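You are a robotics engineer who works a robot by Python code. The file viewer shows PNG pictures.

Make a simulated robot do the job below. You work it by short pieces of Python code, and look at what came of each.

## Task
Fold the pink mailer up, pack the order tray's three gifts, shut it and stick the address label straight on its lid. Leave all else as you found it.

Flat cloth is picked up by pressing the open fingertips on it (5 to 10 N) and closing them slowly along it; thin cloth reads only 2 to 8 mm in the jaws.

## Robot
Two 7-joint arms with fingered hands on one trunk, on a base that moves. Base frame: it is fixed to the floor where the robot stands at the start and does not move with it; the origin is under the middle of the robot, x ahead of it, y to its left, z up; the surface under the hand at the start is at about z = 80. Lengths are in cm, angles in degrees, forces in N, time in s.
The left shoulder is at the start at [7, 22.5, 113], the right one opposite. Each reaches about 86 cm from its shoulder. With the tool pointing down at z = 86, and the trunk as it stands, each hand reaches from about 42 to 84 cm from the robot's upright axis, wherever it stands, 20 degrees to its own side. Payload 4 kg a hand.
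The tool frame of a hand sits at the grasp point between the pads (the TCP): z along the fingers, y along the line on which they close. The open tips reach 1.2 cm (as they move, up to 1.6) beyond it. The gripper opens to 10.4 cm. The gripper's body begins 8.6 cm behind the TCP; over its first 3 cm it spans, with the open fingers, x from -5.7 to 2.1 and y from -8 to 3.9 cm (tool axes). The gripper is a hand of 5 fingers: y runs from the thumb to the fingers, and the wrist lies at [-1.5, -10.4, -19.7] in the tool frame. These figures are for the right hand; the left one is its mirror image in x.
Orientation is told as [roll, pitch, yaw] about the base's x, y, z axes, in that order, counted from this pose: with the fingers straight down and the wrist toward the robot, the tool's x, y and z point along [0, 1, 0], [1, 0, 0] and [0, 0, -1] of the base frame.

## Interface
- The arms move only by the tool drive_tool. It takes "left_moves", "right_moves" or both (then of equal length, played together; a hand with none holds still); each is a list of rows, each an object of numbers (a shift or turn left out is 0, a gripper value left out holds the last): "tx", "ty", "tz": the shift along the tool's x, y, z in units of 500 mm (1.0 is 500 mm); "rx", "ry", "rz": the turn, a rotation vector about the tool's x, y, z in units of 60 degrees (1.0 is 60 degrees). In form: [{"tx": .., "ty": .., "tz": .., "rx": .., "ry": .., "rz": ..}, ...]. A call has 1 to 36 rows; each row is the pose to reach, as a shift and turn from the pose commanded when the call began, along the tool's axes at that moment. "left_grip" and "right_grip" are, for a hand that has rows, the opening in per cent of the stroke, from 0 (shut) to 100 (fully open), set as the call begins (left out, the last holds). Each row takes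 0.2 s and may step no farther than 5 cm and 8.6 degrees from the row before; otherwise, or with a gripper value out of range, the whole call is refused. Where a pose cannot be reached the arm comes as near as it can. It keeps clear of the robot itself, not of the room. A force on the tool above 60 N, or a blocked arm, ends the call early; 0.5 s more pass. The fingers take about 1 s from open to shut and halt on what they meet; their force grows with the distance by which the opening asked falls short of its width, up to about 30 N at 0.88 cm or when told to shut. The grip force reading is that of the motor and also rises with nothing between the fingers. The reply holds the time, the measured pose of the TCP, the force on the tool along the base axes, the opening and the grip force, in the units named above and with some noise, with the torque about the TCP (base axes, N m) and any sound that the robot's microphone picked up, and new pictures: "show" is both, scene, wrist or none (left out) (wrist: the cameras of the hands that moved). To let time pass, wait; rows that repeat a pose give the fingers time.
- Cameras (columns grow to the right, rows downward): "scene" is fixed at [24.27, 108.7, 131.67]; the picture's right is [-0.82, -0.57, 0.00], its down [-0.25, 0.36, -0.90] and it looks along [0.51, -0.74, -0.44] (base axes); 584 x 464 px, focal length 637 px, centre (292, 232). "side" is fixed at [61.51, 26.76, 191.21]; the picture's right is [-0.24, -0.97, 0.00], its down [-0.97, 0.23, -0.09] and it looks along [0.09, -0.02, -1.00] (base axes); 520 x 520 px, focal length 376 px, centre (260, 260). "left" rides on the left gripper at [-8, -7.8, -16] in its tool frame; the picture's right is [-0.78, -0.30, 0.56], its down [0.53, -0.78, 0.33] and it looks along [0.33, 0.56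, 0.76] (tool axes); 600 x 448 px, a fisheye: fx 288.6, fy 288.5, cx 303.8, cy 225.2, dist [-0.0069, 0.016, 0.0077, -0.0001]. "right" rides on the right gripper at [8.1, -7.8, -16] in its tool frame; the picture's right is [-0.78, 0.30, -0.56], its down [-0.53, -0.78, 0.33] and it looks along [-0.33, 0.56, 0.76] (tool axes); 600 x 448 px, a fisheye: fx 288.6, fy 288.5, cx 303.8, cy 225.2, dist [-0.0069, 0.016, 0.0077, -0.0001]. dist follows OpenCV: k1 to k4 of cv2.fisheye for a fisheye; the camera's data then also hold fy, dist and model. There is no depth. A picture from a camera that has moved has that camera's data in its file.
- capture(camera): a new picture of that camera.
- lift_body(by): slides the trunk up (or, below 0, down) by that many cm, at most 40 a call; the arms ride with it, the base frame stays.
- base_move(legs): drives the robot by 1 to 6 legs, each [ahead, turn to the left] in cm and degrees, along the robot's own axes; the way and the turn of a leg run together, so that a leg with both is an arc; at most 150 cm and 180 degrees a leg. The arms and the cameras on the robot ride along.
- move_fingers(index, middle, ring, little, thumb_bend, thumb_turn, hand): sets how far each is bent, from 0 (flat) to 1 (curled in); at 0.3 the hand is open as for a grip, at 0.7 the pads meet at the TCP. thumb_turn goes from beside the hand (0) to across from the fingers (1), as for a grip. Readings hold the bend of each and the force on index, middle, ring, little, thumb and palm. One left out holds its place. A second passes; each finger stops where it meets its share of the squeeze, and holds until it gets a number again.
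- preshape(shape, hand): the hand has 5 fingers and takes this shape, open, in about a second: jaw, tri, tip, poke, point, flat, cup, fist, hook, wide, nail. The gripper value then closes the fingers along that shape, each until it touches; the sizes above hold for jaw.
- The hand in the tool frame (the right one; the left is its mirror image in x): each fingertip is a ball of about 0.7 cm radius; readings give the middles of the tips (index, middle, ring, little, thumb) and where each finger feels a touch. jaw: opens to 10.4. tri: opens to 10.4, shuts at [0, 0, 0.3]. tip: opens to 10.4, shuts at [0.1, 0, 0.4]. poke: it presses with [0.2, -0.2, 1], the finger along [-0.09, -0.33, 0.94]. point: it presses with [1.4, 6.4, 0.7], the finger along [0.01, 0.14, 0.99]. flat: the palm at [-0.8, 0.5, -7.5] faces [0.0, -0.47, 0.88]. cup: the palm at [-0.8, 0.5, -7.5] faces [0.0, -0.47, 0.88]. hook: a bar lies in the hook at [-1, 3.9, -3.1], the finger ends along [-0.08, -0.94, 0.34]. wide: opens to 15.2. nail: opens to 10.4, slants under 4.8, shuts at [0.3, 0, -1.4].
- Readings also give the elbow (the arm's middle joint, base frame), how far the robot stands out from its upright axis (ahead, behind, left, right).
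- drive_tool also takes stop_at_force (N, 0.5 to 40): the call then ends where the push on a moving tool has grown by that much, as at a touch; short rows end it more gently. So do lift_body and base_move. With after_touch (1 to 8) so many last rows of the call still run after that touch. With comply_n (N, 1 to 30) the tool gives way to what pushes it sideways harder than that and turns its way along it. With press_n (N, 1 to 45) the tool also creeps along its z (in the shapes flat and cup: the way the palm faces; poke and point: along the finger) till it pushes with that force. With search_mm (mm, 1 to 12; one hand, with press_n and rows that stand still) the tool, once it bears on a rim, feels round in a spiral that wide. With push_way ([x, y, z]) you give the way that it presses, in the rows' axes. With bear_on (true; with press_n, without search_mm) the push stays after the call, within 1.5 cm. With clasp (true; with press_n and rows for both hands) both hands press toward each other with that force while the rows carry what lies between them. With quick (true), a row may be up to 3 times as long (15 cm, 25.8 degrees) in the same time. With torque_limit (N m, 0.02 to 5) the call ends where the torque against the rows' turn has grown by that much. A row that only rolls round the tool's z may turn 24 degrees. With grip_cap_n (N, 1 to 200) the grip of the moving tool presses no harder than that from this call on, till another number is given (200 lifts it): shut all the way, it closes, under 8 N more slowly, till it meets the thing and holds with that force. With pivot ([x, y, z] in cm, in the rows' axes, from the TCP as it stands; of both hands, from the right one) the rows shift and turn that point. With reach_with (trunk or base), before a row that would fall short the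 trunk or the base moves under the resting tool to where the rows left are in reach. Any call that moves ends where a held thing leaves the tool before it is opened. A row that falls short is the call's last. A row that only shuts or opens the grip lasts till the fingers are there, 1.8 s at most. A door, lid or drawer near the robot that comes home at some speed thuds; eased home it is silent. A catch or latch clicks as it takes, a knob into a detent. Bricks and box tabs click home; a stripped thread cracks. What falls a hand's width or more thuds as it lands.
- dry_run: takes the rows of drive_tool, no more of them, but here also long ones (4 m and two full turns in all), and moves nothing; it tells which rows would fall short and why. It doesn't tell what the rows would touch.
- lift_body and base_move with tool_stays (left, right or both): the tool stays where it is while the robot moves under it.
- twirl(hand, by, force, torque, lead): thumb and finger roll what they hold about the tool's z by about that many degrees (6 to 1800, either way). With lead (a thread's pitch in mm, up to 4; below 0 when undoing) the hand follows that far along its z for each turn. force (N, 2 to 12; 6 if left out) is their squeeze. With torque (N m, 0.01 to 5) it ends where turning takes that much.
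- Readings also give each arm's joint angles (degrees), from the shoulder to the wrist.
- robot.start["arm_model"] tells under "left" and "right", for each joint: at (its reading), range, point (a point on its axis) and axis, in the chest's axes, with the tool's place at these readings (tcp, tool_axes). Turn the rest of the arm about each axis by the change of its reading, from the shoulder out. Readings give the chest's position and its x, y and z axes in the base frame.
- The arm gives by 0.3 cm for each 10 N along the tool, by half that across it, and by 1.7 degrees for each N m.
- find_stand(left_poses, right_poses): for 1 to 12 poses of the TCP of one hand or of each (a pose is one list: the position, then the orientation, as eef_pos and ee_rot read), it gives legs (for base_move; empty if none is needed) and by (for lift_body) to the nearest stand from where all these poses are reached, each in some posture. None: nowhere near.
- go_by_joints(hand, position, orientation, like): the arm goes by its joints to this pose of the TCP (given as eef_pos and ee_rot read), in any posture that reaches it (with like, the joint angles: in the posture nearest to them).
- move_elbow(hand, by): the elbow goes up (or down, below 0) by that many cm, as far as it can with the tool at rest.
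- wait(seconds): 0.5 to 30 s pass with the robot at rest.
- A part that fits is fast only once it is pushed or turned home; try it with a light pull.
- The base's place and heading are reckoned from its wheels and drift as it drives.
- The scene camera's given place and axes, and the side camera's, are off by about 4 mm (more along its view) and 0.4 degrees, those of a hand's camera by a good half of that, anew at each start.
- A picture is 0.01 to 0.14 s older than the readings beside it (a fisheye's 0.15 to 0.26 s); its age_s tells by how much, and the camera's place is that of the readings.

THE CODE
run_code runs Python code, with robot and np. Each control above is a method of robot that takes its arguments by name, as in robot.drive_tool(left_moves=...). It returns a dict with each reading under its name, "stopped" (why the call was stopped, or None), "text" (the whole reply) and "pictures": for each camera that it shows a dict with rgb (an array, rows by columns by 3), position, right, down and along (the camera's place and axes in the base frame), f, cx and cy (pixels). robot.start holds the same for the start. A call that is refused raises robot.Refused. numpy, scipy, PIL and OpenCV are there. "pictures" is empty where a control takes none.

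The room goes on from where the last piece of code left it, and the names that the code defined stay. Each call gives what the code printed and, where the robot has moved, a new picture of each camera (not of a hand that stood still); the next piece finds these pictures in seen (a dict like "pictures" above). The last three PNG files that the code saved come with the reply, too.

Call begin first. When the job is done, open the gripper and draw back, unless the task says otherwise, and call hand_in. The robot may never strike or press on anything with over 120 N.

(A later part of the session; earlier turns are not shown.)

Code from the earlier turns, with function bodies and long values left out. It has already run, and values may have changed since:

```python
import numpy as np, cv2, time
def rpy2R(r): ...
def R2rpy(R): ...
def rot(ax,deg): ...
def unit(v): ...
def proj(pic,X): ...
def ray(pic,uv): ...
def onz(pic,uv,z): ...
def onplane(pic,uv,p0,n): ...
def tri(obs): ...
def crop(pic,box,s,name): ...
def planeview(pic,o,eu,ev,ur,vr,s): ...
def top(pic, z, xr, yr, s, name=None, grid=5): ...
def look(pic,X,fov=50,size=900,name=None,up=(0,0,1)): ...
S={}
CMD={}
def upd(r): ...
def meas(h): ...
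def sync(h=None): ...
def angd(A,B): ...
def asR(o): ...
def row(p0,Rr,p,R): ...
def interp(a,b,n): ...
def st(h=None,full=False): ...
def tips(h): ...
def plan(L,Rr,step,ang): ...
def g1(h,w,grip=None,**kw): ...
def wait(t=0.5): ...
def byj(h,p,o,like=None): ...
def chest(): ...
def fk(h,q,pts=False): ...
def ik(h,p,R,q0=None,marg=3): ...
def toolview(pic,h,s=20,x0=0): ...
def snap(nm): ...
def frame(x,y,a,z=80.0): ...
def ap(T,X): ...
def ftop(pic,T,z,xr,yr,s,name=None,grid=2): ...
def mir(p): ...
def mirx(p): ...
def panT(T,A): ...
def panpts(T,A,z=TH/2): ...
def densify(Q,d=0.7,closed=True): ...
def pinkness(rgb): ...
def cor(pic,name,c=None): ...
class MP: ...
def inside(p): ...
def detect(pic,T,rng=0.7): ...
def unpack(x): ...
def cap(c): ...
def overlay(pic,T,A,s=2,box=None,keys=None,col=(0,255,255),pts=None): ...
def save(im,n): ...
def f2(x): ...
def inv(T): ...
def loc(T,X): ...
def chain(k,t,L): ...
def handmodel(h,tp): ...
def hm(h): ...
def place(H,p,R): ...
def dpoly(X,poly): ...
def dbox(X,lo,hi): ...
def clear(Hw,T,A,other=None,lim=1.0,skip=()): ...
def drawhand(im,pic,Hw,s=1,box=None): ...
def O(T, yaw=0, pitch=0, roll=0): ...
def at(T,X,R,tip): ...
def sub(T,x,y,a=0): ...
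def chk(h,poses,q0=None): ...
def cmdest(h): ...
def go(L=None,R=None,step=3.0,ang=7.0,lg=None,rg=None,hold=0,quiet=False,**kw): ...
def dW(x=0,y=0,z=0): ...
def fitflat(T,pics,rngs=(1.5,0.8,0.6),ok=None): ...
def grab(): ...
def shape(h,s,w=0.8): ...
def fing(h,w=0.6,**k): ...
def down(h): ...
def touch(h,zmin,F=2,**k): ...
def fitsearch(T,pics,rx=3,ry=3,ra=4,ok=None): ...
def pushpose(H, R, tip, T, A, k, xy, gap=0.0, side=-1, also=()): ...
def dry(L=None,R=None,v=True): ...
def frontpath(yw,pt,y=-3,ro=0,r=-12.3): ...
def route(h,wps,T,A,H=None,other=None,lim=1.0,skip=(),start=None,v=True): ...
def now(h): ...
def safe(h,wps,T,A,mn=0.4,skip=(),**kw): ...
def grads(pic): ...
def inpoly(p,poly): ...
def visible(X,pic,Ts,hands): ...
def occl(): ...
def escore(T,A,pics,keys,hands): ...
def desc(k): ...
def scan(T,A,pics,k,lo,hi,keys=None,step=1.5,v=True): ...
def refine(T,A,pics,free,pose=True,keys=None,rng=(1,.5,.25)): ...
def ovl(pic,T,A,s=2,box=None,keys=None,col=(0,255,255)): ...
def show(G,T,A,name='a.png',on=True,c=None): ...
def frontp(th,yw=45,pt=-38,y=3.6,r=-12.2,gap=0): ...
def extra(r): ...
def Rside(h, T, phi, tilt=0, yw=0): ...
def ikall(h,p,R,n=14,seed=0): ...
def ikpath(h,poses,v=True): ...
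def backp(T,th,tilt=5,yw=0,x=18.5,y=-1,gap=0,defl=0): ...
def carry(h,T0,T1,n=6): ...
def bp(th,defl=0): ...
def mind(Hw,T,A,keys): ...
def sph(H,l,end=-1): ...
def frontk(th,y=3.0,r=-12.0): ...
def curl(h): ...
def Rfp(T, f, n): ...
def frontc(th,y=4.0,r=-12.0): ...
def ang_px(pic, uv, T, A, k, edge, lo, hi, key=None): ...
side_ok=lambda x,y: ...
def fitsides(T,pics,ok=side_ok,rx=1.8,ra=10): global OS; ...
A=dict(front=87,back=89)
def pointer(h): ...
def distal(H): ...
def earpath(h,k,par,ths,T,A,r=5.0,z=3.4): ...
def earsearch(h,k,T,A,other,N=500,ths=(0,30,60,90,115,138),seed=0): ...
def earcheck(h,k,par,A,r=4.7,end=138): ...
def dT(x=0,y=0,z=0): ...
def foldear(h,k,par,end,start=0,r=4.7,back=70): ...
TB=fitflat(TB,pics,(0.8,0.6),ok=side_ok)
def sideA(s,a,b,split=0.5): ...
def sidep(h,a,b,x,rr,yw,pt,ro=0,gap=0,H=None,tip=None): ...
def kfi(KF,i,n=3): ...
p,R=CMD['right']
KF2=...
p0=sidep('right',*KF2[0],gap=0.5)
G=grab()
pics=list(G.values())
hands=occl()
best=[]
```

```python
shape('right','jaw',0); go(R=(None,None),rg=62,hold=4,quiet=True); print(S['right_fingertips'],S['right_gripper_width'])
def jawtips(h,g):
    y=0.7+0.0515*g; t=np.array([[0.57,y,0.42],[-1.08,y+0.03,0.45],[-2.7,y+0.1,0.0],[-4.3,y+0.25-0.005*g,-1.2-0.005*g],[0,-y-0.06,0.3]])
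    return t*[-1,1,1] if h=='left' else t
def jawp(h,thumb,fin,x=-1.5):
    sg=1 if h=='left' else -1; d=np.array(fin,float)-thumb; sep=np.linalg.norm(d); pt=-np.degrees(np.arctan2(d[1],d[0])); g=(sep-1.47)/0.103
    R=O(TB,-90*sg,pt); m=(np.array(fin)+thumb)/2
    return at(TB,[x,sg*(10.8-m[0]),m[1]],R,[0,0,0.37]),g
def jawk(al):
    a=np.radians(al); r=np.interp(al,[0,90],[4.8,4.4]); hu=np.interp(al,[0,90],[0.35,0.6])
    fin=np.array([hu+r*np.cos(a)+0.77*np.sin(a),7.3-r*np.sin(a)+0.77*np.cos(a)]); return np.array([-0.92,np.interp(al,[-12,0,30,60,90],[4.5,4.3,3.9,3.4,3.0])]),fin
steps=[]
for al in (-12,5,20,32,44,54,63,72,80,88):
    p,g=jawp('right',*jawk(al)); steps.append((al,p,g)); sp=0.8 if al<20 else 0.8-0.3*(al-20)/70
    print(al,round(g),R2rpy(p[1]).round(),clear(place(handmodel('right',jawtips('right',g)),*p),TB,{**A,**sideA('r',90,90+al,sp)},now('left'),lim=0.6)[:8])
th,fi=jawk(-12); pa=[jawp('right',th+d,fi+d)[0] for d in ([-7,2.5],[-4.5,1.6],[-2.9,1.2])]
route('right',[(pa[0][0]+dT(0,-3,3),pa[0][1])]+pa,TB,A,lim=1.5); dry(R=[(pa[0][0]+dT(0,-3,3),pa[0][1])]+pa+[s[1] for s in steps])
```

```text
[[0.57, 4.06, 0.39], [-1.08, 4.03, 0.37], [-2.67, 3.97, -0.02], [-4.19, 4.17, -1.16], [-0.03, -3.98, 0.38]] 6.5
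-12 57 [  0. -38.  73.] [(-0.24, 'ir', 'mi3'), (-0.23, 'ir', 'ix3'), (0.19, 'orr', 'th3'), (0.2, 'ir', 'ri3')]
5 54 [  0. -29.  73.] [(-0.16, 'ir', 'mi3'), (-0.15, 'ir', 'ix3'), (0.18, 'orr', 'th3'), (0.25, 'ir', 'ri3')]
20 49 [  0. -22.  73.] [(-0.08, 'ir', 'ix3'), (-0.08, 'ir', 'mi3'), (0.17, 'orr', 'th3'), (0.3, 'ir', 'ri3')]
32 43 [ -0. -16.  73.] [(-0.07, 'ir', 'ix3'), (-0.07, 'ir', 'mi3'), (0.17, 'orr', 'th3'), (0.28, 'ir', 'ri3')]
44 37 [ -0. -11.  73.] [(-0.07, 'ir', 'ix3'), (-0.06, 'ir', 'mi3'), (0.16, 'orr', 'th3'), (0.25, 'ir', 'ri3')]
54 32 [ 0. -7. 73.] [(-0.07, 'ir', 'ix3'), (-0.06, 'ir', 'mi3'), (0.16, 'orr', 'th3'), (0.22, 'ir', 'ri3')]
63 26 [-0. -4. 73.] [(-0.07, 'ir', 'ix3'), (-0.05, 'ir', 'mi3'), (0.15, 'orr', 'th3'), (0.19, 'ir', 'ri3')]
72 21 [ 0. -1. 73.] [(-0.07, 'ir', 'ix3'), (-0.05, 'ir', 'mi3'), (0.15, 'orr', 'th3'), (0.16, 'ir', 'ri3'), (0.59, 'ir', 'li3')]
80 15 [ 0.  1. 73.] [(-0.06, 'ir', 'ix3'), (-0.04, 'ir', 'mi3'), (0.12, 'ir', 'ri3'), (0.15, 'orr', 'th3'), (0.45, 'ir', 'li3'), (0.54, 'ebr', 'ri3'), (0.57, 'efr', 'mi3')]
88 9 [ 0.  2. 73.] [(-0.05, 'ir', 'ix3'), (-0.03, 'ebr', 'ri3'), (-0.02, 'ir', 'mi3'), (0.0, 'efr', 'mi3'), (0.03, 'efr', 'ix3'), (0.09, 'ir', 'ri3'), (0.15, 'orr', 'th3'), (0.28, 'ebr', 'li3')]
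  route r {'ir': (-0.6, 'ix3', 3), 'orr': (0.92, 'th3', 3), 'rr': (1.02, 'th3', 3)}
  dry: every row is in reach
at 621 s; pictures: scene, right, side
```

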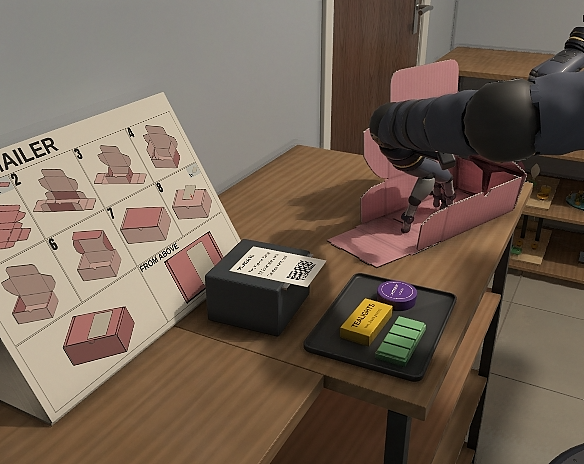

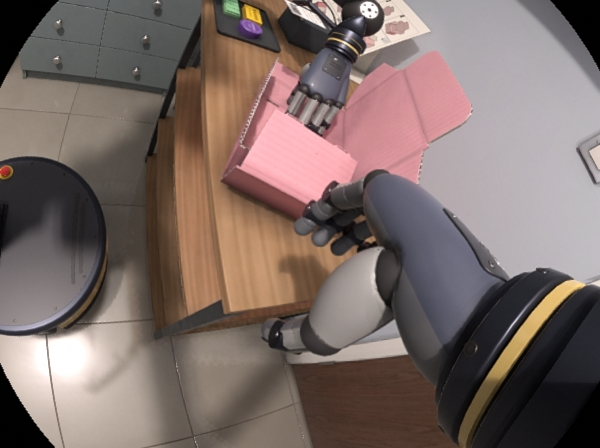

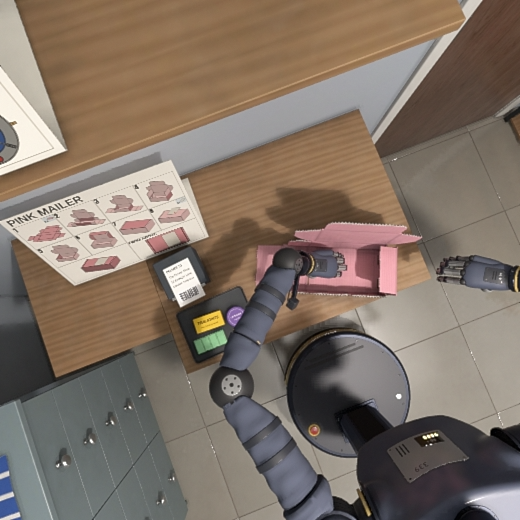

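```python
safe('right',[(pa[0][0]+dT(0,-3,3),pa[0][1]),pa[0]],TB,A,mn=0.6,step=2)
go(R=pa[1:],step=0.5,stop_at_force=8)
for al,p,g in steps[:3]:
    rr=go(R=p,rg=g,step=0.35,ang=2.5,hold=1,stop_at_force=10,quiet=True); print(al,S['right_force'],S['right_finger forces'],S['right_gripper_width'],loc(TB,tips('right')[[0,4]]).ravel())
    if rr['stopped']: break
G=grab(); show(G,TB,{**A,**sideA('r',90,110,0.8)},c=ap(TB,[0,-8,7]))
```

```text
route r {}
R p [ 56.51 -13.05  89.63] rpy [  0.  -37.9  73.6] F [-1.   0.  -0.6] w 6.51 ff [0.0, 0.1, 0.0, 0.1, 0.0, 0.0] j [ -5  48   0 114 111 -54 -64]
R p [57.51 -9.19 88.26] rpy [  0.  -37.9  73.6] F [ 0.6 -0.5  0.8] w 6.45 ff [0.0, 0.2, 0.0, 0.0, 0.0, 0.0] j [  1  44  -9 112 105 -51 -62]
-12 [0.1, -0.5, 0.6] [0.0, 0.3, 0.0, 0.1, 0.6, 0.0] 6.04 [ -2.11  -5.8    9.01  -1.58 -11.79   4.39]
5 [-0.8, -2.8, 2.0] [0.3, 0.4, 0.1, 0.1, 2.4, 0.0] 4.77 [ -1.97  -6.09   7.54  -1.45 -11.64   4.51]
20 [-0.8, -0.1, 2.3] [0.9, 0.1, 0.2, 0.0, 0.0, 0.0] 5.03 [ -1.98  -5.88   6.4   -1.33 -11.94   4.02]
at 633 s; pictures: scene, right, side, a.png
```

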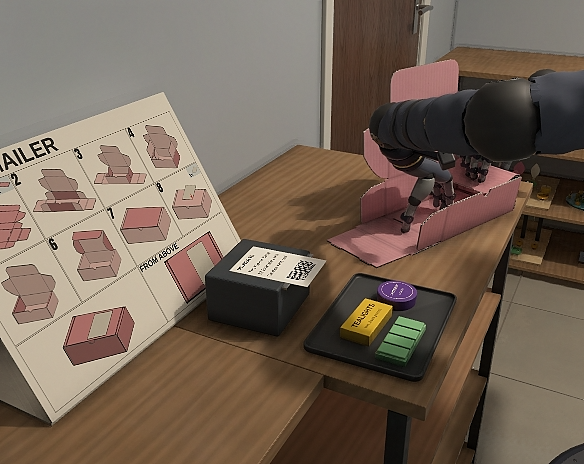

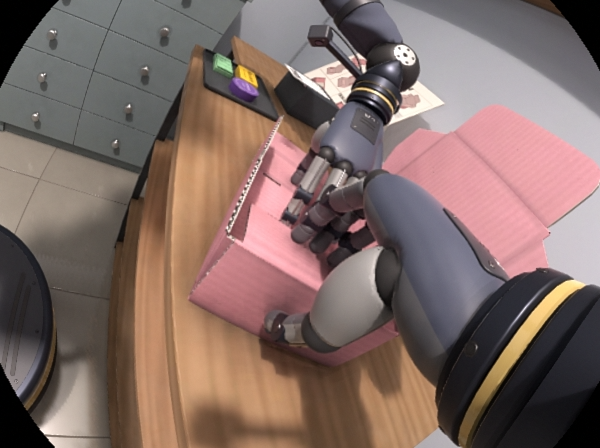

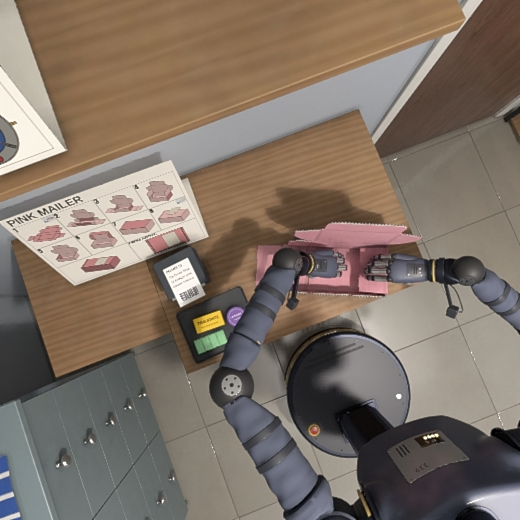

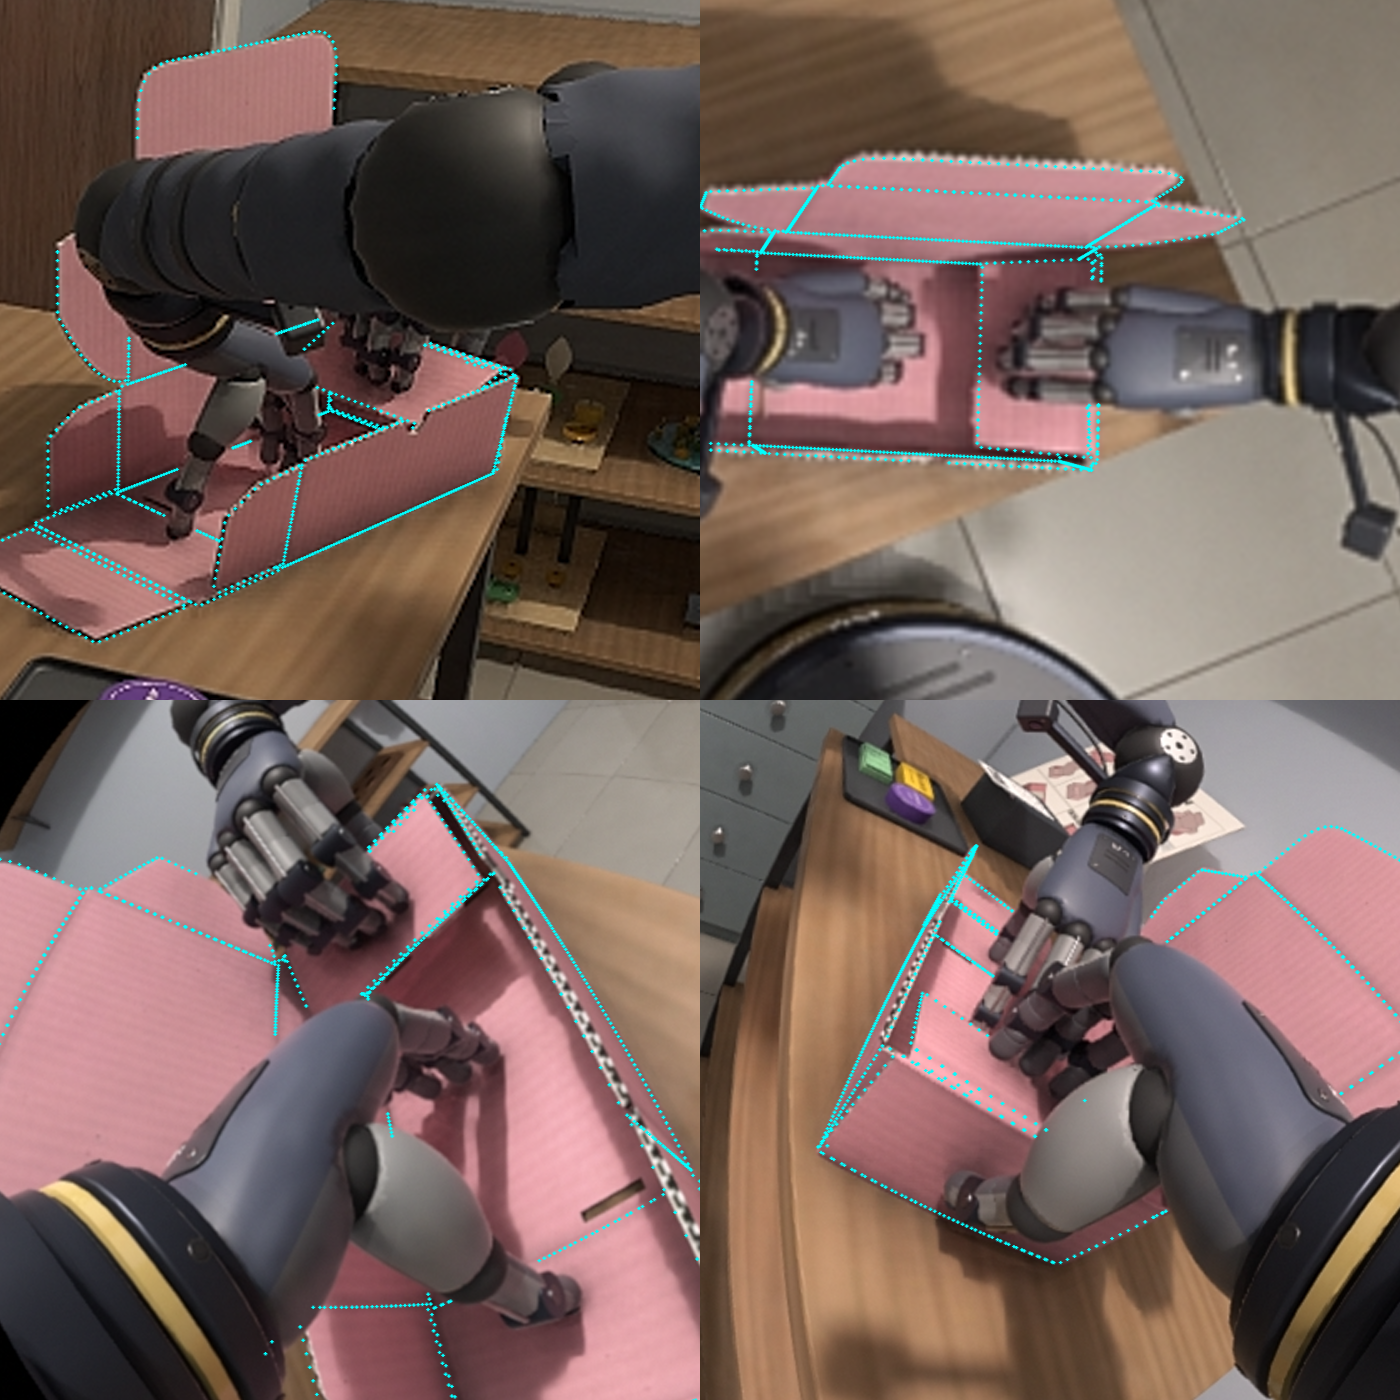

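```python
for al,p,g in steps[3:]:
    rr=go(R=p,rg=g,step=0.35,ang=2.5,hold=1,stop_at_force=12,quiet=True); print(al,round(g),S['right_force'],S['right_finger forces'],S['right_gripper_width'],loc(TB,tips('right')[[0,4]]).ravel())
    if rr['stopped'] or max(S['right_finger forces'])>14: break
G=grab(); show(G,TB,{**A,**sideA('r',90,180,0.5)},c=ap(TB,[0,-8,5]),on=False); crop(G['right'],(140,80,400,340),4,'b.png'); crop(G['left'],(130,0,350,200),5,'c.png')
```

```text
32 43 [0.5, -1.9, 1.3] [0.7, 0.8, 0.0, 0.0, 2.3, 0.1] 4.2 [ -1.99  -6.16   5.48  -1.4  -11.63   4.04]
44 37 [1.1, -0.8, 3.1] [1.2, 1.0, 0.2, 0.1, 2.1, 0.1] 3.85 [ -2.15  -6.55   4.71  -1.52 -11.63   3.91]
54 32 [-1.3, -3.9, 5.4] [1.9, 0.5, 0.0, 0.1, 7.3, 0.1] 3.03 [ -2.1   -7.38   4.    -1.69 -11.58   3.79]
63 26 [-1.9, -5.7, 5.1] [2.0, 0.3, 0.0, 0.0, 8.2, 0.0] 2.71 [ -2.09  -7.92   3.89  -1.52 -11.48   3.72]
72 21 [-0.9, -2.5, 5.5] [4.0, 1.5, 0.6, 0.0, 8.6, 0.0] 2.14 [ -2.06  -8.28   3.58  -1.41 -11.46   3.73]
80 15 [1.4, -0.4, 7.2] [9.8, 3.6, 1.5, 0.1, 14.5, 0.0] 1.84 [ -2.02  -8.46   3.44  -1.49 -11.49   3.68]
at 642 s; pictures: scene, right, side, a.png, b.png, c.png
```

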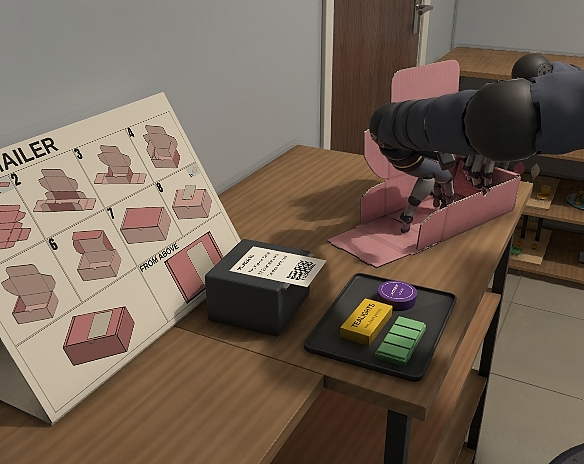

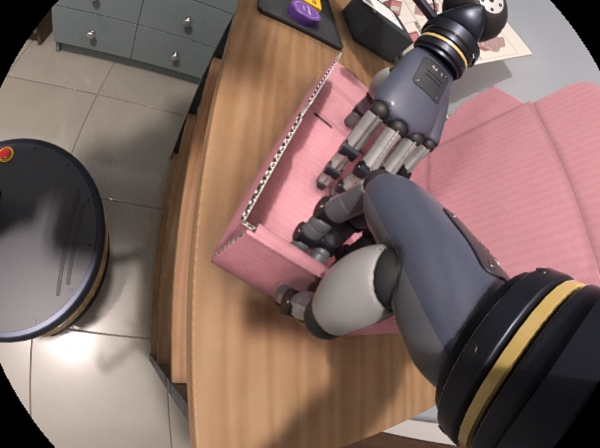

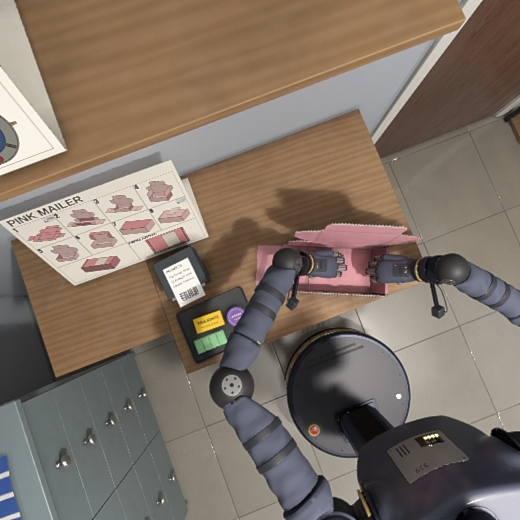

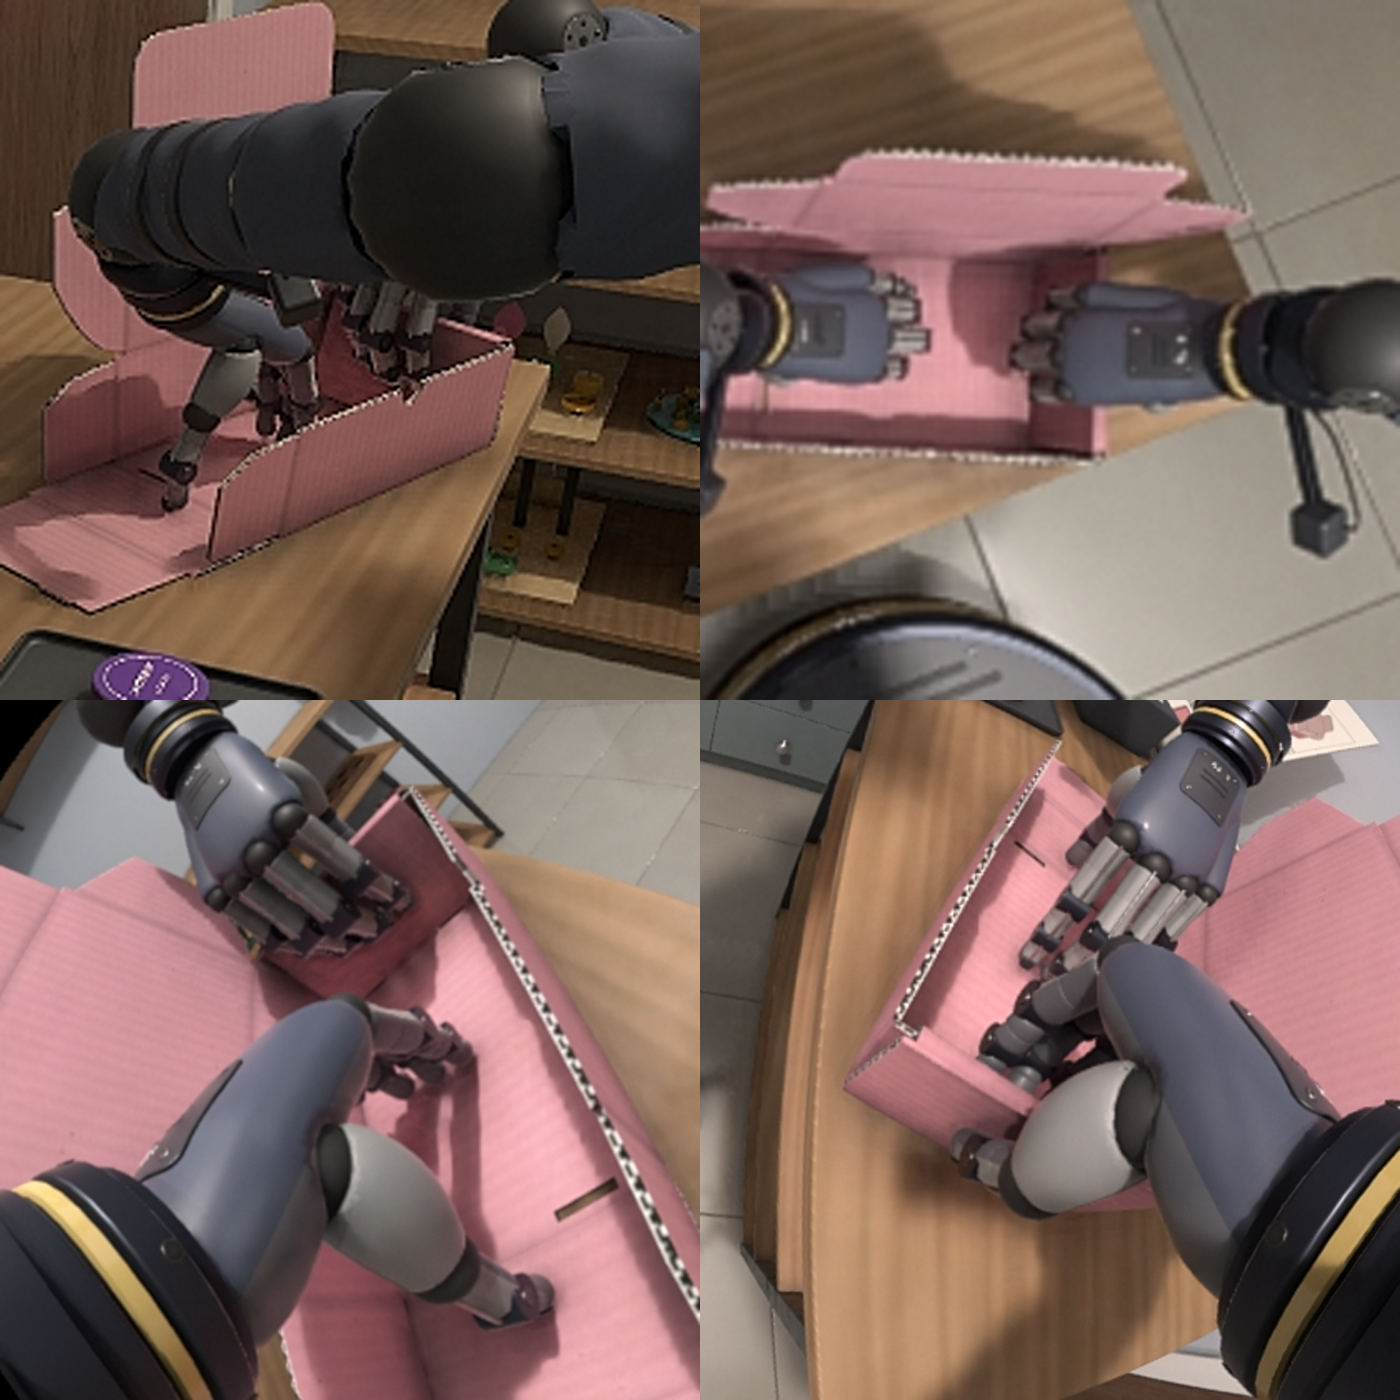

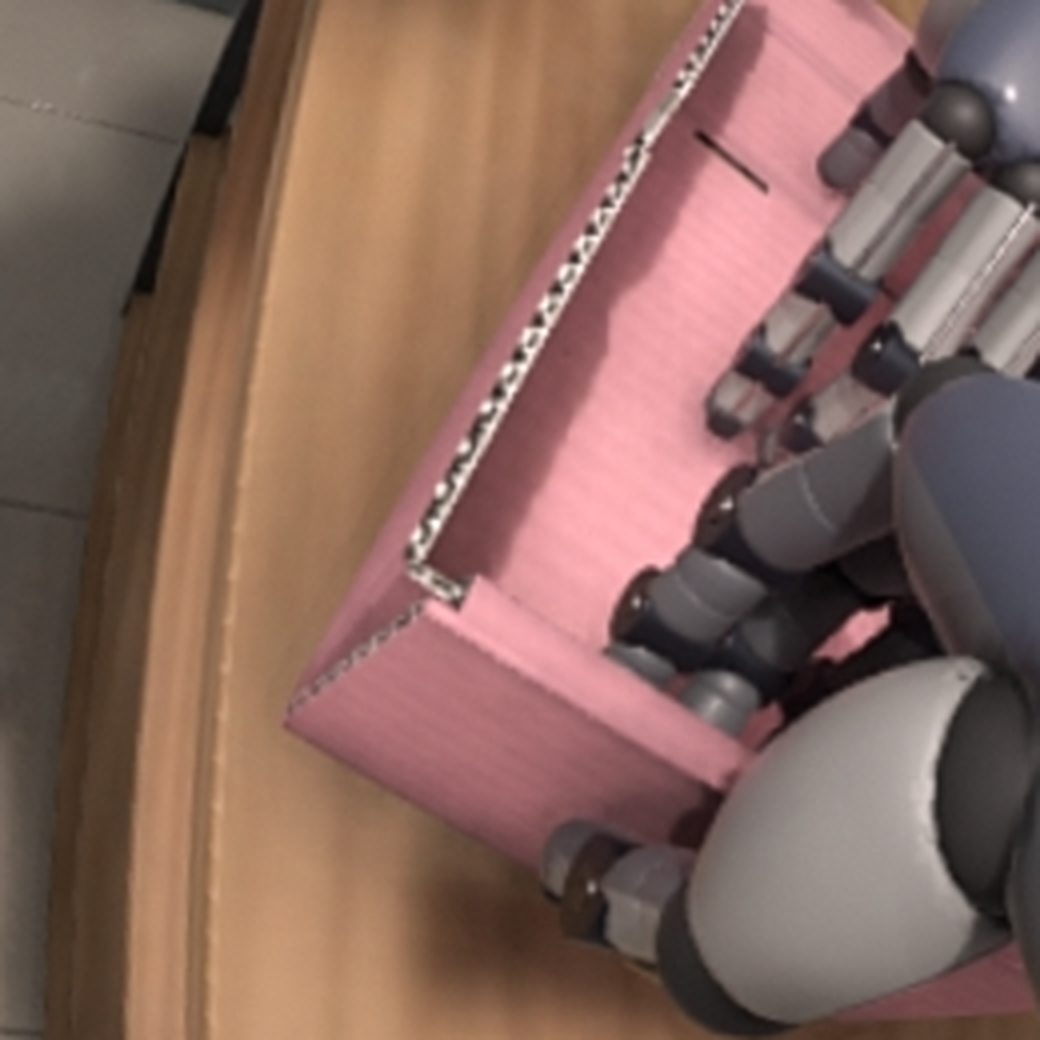

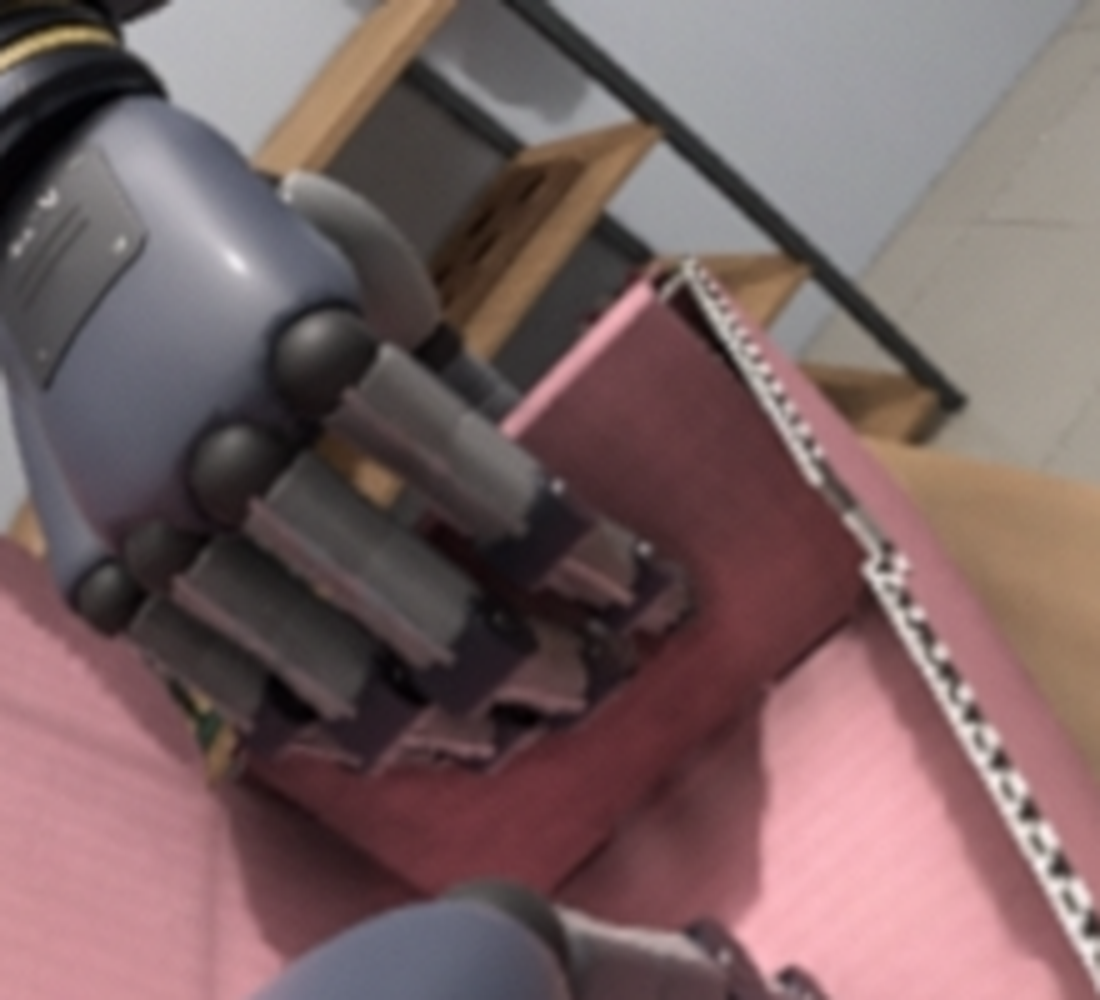

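```python
import inspect
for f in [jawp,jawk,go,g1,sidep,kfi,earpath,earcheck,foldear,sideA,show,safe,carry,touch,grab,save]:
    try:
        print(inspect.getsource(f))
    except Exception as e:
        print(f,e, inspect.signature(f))
print(steps)
G=grab()
print({k:v['rgb'].shape for k,v in G.items()})
```

```text
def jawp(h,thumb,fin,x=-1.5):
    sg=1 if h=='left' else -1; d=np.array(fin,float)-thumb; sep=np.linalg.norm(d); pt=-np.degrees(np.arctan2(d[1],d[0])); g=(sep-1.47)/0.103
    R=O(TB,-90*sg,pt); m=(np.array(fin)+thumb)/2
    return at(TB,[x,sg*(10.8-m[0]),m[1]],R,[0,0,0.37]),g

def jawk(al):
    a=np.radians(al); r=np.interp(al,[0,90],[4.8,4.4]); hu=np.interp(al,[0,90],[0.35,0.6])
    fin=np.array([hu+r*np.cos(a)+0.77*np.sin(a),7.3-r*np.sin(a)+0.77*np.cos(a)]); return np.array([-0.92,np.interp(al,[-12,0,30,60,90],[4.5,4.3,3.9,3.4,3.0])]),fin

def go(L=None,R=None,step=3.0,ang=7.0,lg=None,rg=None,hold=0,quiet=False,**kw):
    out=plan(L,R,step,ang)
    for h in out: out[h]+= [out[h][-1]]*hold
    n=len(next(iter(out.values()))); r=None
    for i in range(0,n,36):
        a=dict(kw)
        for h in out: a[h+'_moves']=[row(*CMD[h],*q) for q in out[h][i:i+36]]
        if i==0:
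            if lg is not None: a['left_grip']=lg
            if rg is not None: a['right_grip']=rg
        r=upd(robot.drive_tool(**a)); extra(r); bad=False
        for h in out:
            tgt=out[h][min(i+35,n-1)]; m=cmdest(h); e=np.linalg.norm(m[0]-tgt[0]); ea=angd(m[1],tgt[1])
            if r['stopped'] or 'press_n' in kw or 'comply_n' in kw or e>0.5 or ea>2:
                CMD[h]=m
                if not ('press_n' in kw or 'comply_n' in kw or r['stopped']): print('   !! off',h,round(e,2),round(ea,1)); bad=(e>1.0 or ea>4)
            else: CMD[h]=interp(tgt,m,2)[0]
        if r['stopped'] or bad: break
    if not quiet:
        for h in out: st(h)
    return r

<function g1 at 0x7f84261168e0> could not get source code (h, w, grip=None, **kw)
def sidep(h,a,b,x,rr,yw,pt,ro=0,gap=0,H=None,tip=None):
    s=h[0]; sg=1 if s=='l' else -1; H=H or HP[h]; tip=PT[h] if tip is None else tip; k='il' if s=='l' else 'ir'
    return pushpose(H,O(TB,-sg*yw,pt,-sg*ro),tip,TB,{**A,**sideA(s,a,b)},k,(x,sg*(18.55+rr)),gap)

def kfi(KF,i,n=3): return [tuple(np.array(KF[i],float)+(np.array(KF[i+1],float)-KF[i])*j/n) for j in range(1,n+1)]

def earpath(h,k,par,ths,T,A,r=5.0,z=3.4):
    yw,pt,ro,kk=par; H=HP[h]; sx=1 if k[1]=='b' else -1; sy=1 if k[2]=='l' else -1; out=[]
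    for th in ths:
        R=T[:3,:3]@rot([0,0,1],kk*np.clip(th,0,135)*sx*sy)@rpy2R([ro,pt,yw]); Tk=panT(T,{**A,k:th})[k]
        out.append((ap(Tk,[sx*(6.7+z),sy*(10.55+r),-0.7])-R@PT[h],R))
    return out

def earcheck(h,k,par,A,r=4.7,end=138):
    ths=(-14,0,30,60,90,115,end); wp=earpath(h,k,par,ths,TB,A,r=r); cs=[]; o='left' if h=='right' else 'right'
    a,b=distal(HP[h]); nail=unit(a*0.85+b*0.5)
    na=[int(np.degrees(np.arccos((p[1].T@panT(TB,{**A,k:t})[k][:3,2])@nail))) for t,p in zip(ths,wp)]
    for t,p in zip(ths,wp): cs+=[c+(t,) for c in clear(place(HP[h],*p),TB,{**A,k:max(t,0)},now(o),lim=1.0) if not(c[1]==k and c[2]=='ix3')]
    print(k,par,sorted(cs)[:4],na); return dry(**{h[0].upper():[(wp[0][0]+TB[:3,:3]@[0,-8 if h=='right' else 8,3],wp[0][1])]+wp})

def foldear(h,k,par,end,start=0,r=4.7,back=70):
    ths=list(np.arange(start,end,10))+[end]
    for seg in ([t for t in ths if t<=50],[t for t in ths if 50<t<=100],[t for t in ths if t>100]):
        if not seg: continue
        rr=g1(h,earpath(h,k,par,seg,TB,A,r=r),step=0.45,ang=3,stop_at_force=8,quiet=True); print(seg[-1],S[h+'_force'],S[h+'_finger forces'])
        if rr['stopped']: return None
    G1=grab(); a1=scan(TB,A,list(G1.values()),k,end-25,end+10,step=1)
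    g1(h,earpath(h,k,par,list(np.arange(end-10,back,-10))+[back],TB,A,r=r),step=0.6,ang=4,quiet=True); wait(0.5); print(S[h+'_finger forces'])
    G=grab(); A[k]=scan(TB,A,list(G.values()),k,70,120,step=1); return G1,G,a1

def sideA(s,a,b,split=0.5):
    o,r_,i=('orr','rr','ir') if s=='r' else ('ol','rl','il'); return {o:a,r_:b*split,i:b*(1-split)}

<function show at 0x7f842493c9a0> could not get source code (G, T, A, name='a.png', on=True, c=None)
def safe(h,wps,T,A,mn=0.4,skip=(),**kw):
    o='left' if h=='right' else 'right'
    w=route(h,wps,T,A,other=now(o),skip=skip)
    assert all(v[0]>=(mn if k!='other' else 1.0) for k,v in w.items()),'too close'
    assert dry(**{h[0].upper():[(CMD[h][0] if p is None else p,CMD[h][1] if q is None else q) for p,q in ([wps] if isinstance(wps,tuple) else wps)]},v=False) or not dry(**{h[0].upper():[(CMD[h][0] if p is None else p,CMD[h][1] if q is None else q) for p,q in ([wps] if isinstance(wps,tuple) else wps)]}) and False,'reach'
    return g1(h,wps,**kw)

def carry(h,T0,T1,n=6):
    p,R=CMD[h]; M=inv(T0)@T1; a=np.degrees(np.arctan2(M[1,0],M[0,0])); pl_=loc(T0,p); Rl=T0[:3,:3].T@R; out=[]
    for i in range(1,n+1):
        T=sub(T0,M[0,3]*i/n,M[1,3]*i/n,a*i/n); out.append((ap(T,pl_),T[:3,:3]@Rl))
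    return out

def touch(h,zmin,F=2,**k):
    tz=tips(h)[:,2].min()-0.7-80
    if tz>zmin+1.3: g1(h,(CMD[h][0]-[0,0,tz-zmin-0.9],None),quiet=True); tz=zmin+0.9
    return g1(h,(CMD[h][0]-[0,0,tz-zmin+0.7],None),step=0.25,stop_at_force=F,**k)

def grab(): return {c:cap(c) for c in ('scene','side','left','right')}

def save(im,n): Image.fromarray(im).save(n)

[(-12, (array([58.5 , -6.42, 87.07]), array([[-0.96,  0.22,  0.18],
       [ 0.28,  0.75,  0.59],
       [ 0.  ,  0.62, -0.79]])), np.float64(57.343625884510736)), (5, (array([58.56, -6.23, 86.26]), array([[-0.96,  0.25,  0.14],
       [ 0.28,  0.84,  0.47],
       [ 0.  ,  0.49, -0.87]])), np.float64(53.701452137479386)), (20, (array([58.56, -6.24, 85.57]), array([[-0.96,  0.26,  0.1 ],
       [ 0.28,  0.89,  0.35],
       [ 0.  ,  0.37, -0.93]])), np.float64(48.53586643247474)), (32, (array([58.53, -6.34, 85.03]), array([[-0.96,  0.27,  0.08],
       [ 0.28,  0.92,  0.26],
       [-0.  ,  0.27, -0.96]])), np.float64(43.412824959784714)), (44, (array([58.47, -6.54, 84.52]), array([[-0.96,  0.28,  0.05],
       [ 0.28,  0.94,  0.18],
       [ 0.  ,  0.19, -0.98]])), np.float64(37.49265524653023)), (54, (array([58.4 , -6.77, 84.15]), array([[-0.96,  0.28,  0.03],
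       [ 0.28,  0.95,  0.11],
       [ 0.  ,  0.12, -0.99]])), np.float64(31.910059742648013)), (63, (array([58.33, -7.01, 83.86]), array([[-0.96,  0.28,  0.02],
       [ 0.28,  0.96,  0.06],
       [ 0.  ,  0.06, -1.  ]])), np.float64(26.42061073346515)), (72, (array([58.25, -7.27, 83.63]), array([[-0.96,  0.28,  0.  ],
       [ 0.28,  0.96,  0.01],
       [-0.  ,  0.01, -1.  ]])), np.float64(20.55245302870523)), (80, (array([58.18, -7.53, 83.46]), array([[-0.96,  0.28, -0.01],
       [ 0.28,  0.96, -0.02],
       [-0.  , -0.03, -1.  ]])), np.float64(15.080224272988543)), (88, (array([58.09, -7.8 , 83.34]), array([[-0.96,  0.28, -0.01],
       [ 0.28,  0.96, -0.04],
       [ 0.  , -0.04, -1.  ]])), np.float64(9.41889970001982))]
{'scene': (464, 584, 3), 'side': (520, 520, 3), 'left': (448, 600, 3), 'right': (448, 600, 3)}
at 644 s; pictures: none, as the robot has not moved
```

```python
print(A)
print({k:v for k,v in S.items() if 'right' in k and k!='pictures'})
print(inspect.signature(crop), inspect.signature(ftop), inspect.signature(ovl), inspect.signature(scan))
im=np.hstack([G['left']['rgb'],G['right']['rgb']]); save(cv2.resize(im,None,fx=1.5,fy=1.5,interpolation=cv2.INTER_CUBIC),'a.png')
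save(cv2.resize(G['scene']['rgb'],None,fx=2,fy=2,interpolation=cv2.INTER_CUBIC),'b.png')
save(cv2.resize(G['side']['rgb'],None,fx=2,fy=2,interpolation=cv2.INTER_CUBIC),'c.png')
```

```text
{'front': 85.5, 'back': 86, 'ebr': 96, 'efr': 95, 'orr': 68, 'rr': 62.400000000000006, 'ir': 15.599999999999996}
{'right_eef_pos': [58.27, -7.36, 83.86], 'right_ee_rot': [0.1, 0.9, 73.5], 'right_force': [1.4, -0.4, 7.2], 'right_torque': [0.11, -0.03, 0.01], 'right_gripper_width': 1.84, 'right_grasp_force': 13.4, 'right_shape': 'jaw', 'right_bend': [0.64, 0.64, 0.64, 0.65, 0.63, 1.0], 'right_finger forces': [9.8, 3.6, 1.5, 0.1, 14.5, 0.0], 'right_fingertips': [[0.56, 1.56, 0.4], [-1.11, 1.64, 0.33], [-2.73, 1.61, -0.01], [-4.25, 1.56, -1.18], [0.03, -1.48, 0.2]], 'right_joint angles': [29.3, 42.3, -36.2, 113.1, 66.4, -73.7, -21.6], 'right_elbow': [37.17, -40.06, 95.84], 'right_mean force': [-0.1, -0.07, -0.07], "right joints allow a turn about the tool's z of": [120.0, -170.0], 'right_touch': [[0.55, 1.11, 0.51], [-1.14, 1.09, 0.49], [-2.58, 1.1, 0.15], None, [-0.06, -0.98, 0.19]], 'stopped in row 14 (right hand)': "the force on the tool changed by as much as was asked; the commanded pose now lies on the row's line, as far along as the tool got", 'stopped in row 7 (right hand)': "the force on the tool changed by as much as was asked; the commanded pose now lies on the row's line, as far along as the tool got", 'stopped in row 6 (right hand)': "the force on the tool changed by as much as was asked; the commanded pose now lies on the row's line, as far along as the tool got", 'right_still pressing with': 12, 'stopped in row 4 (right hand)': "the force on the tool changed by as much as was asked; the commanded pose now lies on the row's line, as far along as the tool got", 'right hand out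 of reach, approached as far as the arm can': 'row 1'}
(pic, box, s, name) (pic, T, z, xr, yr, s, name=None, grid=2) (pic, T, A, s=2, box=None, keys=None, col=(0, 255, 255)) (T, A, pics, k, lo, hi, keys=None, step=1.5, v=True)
at 644 s; pictures: a.png, b.png, c.png
```

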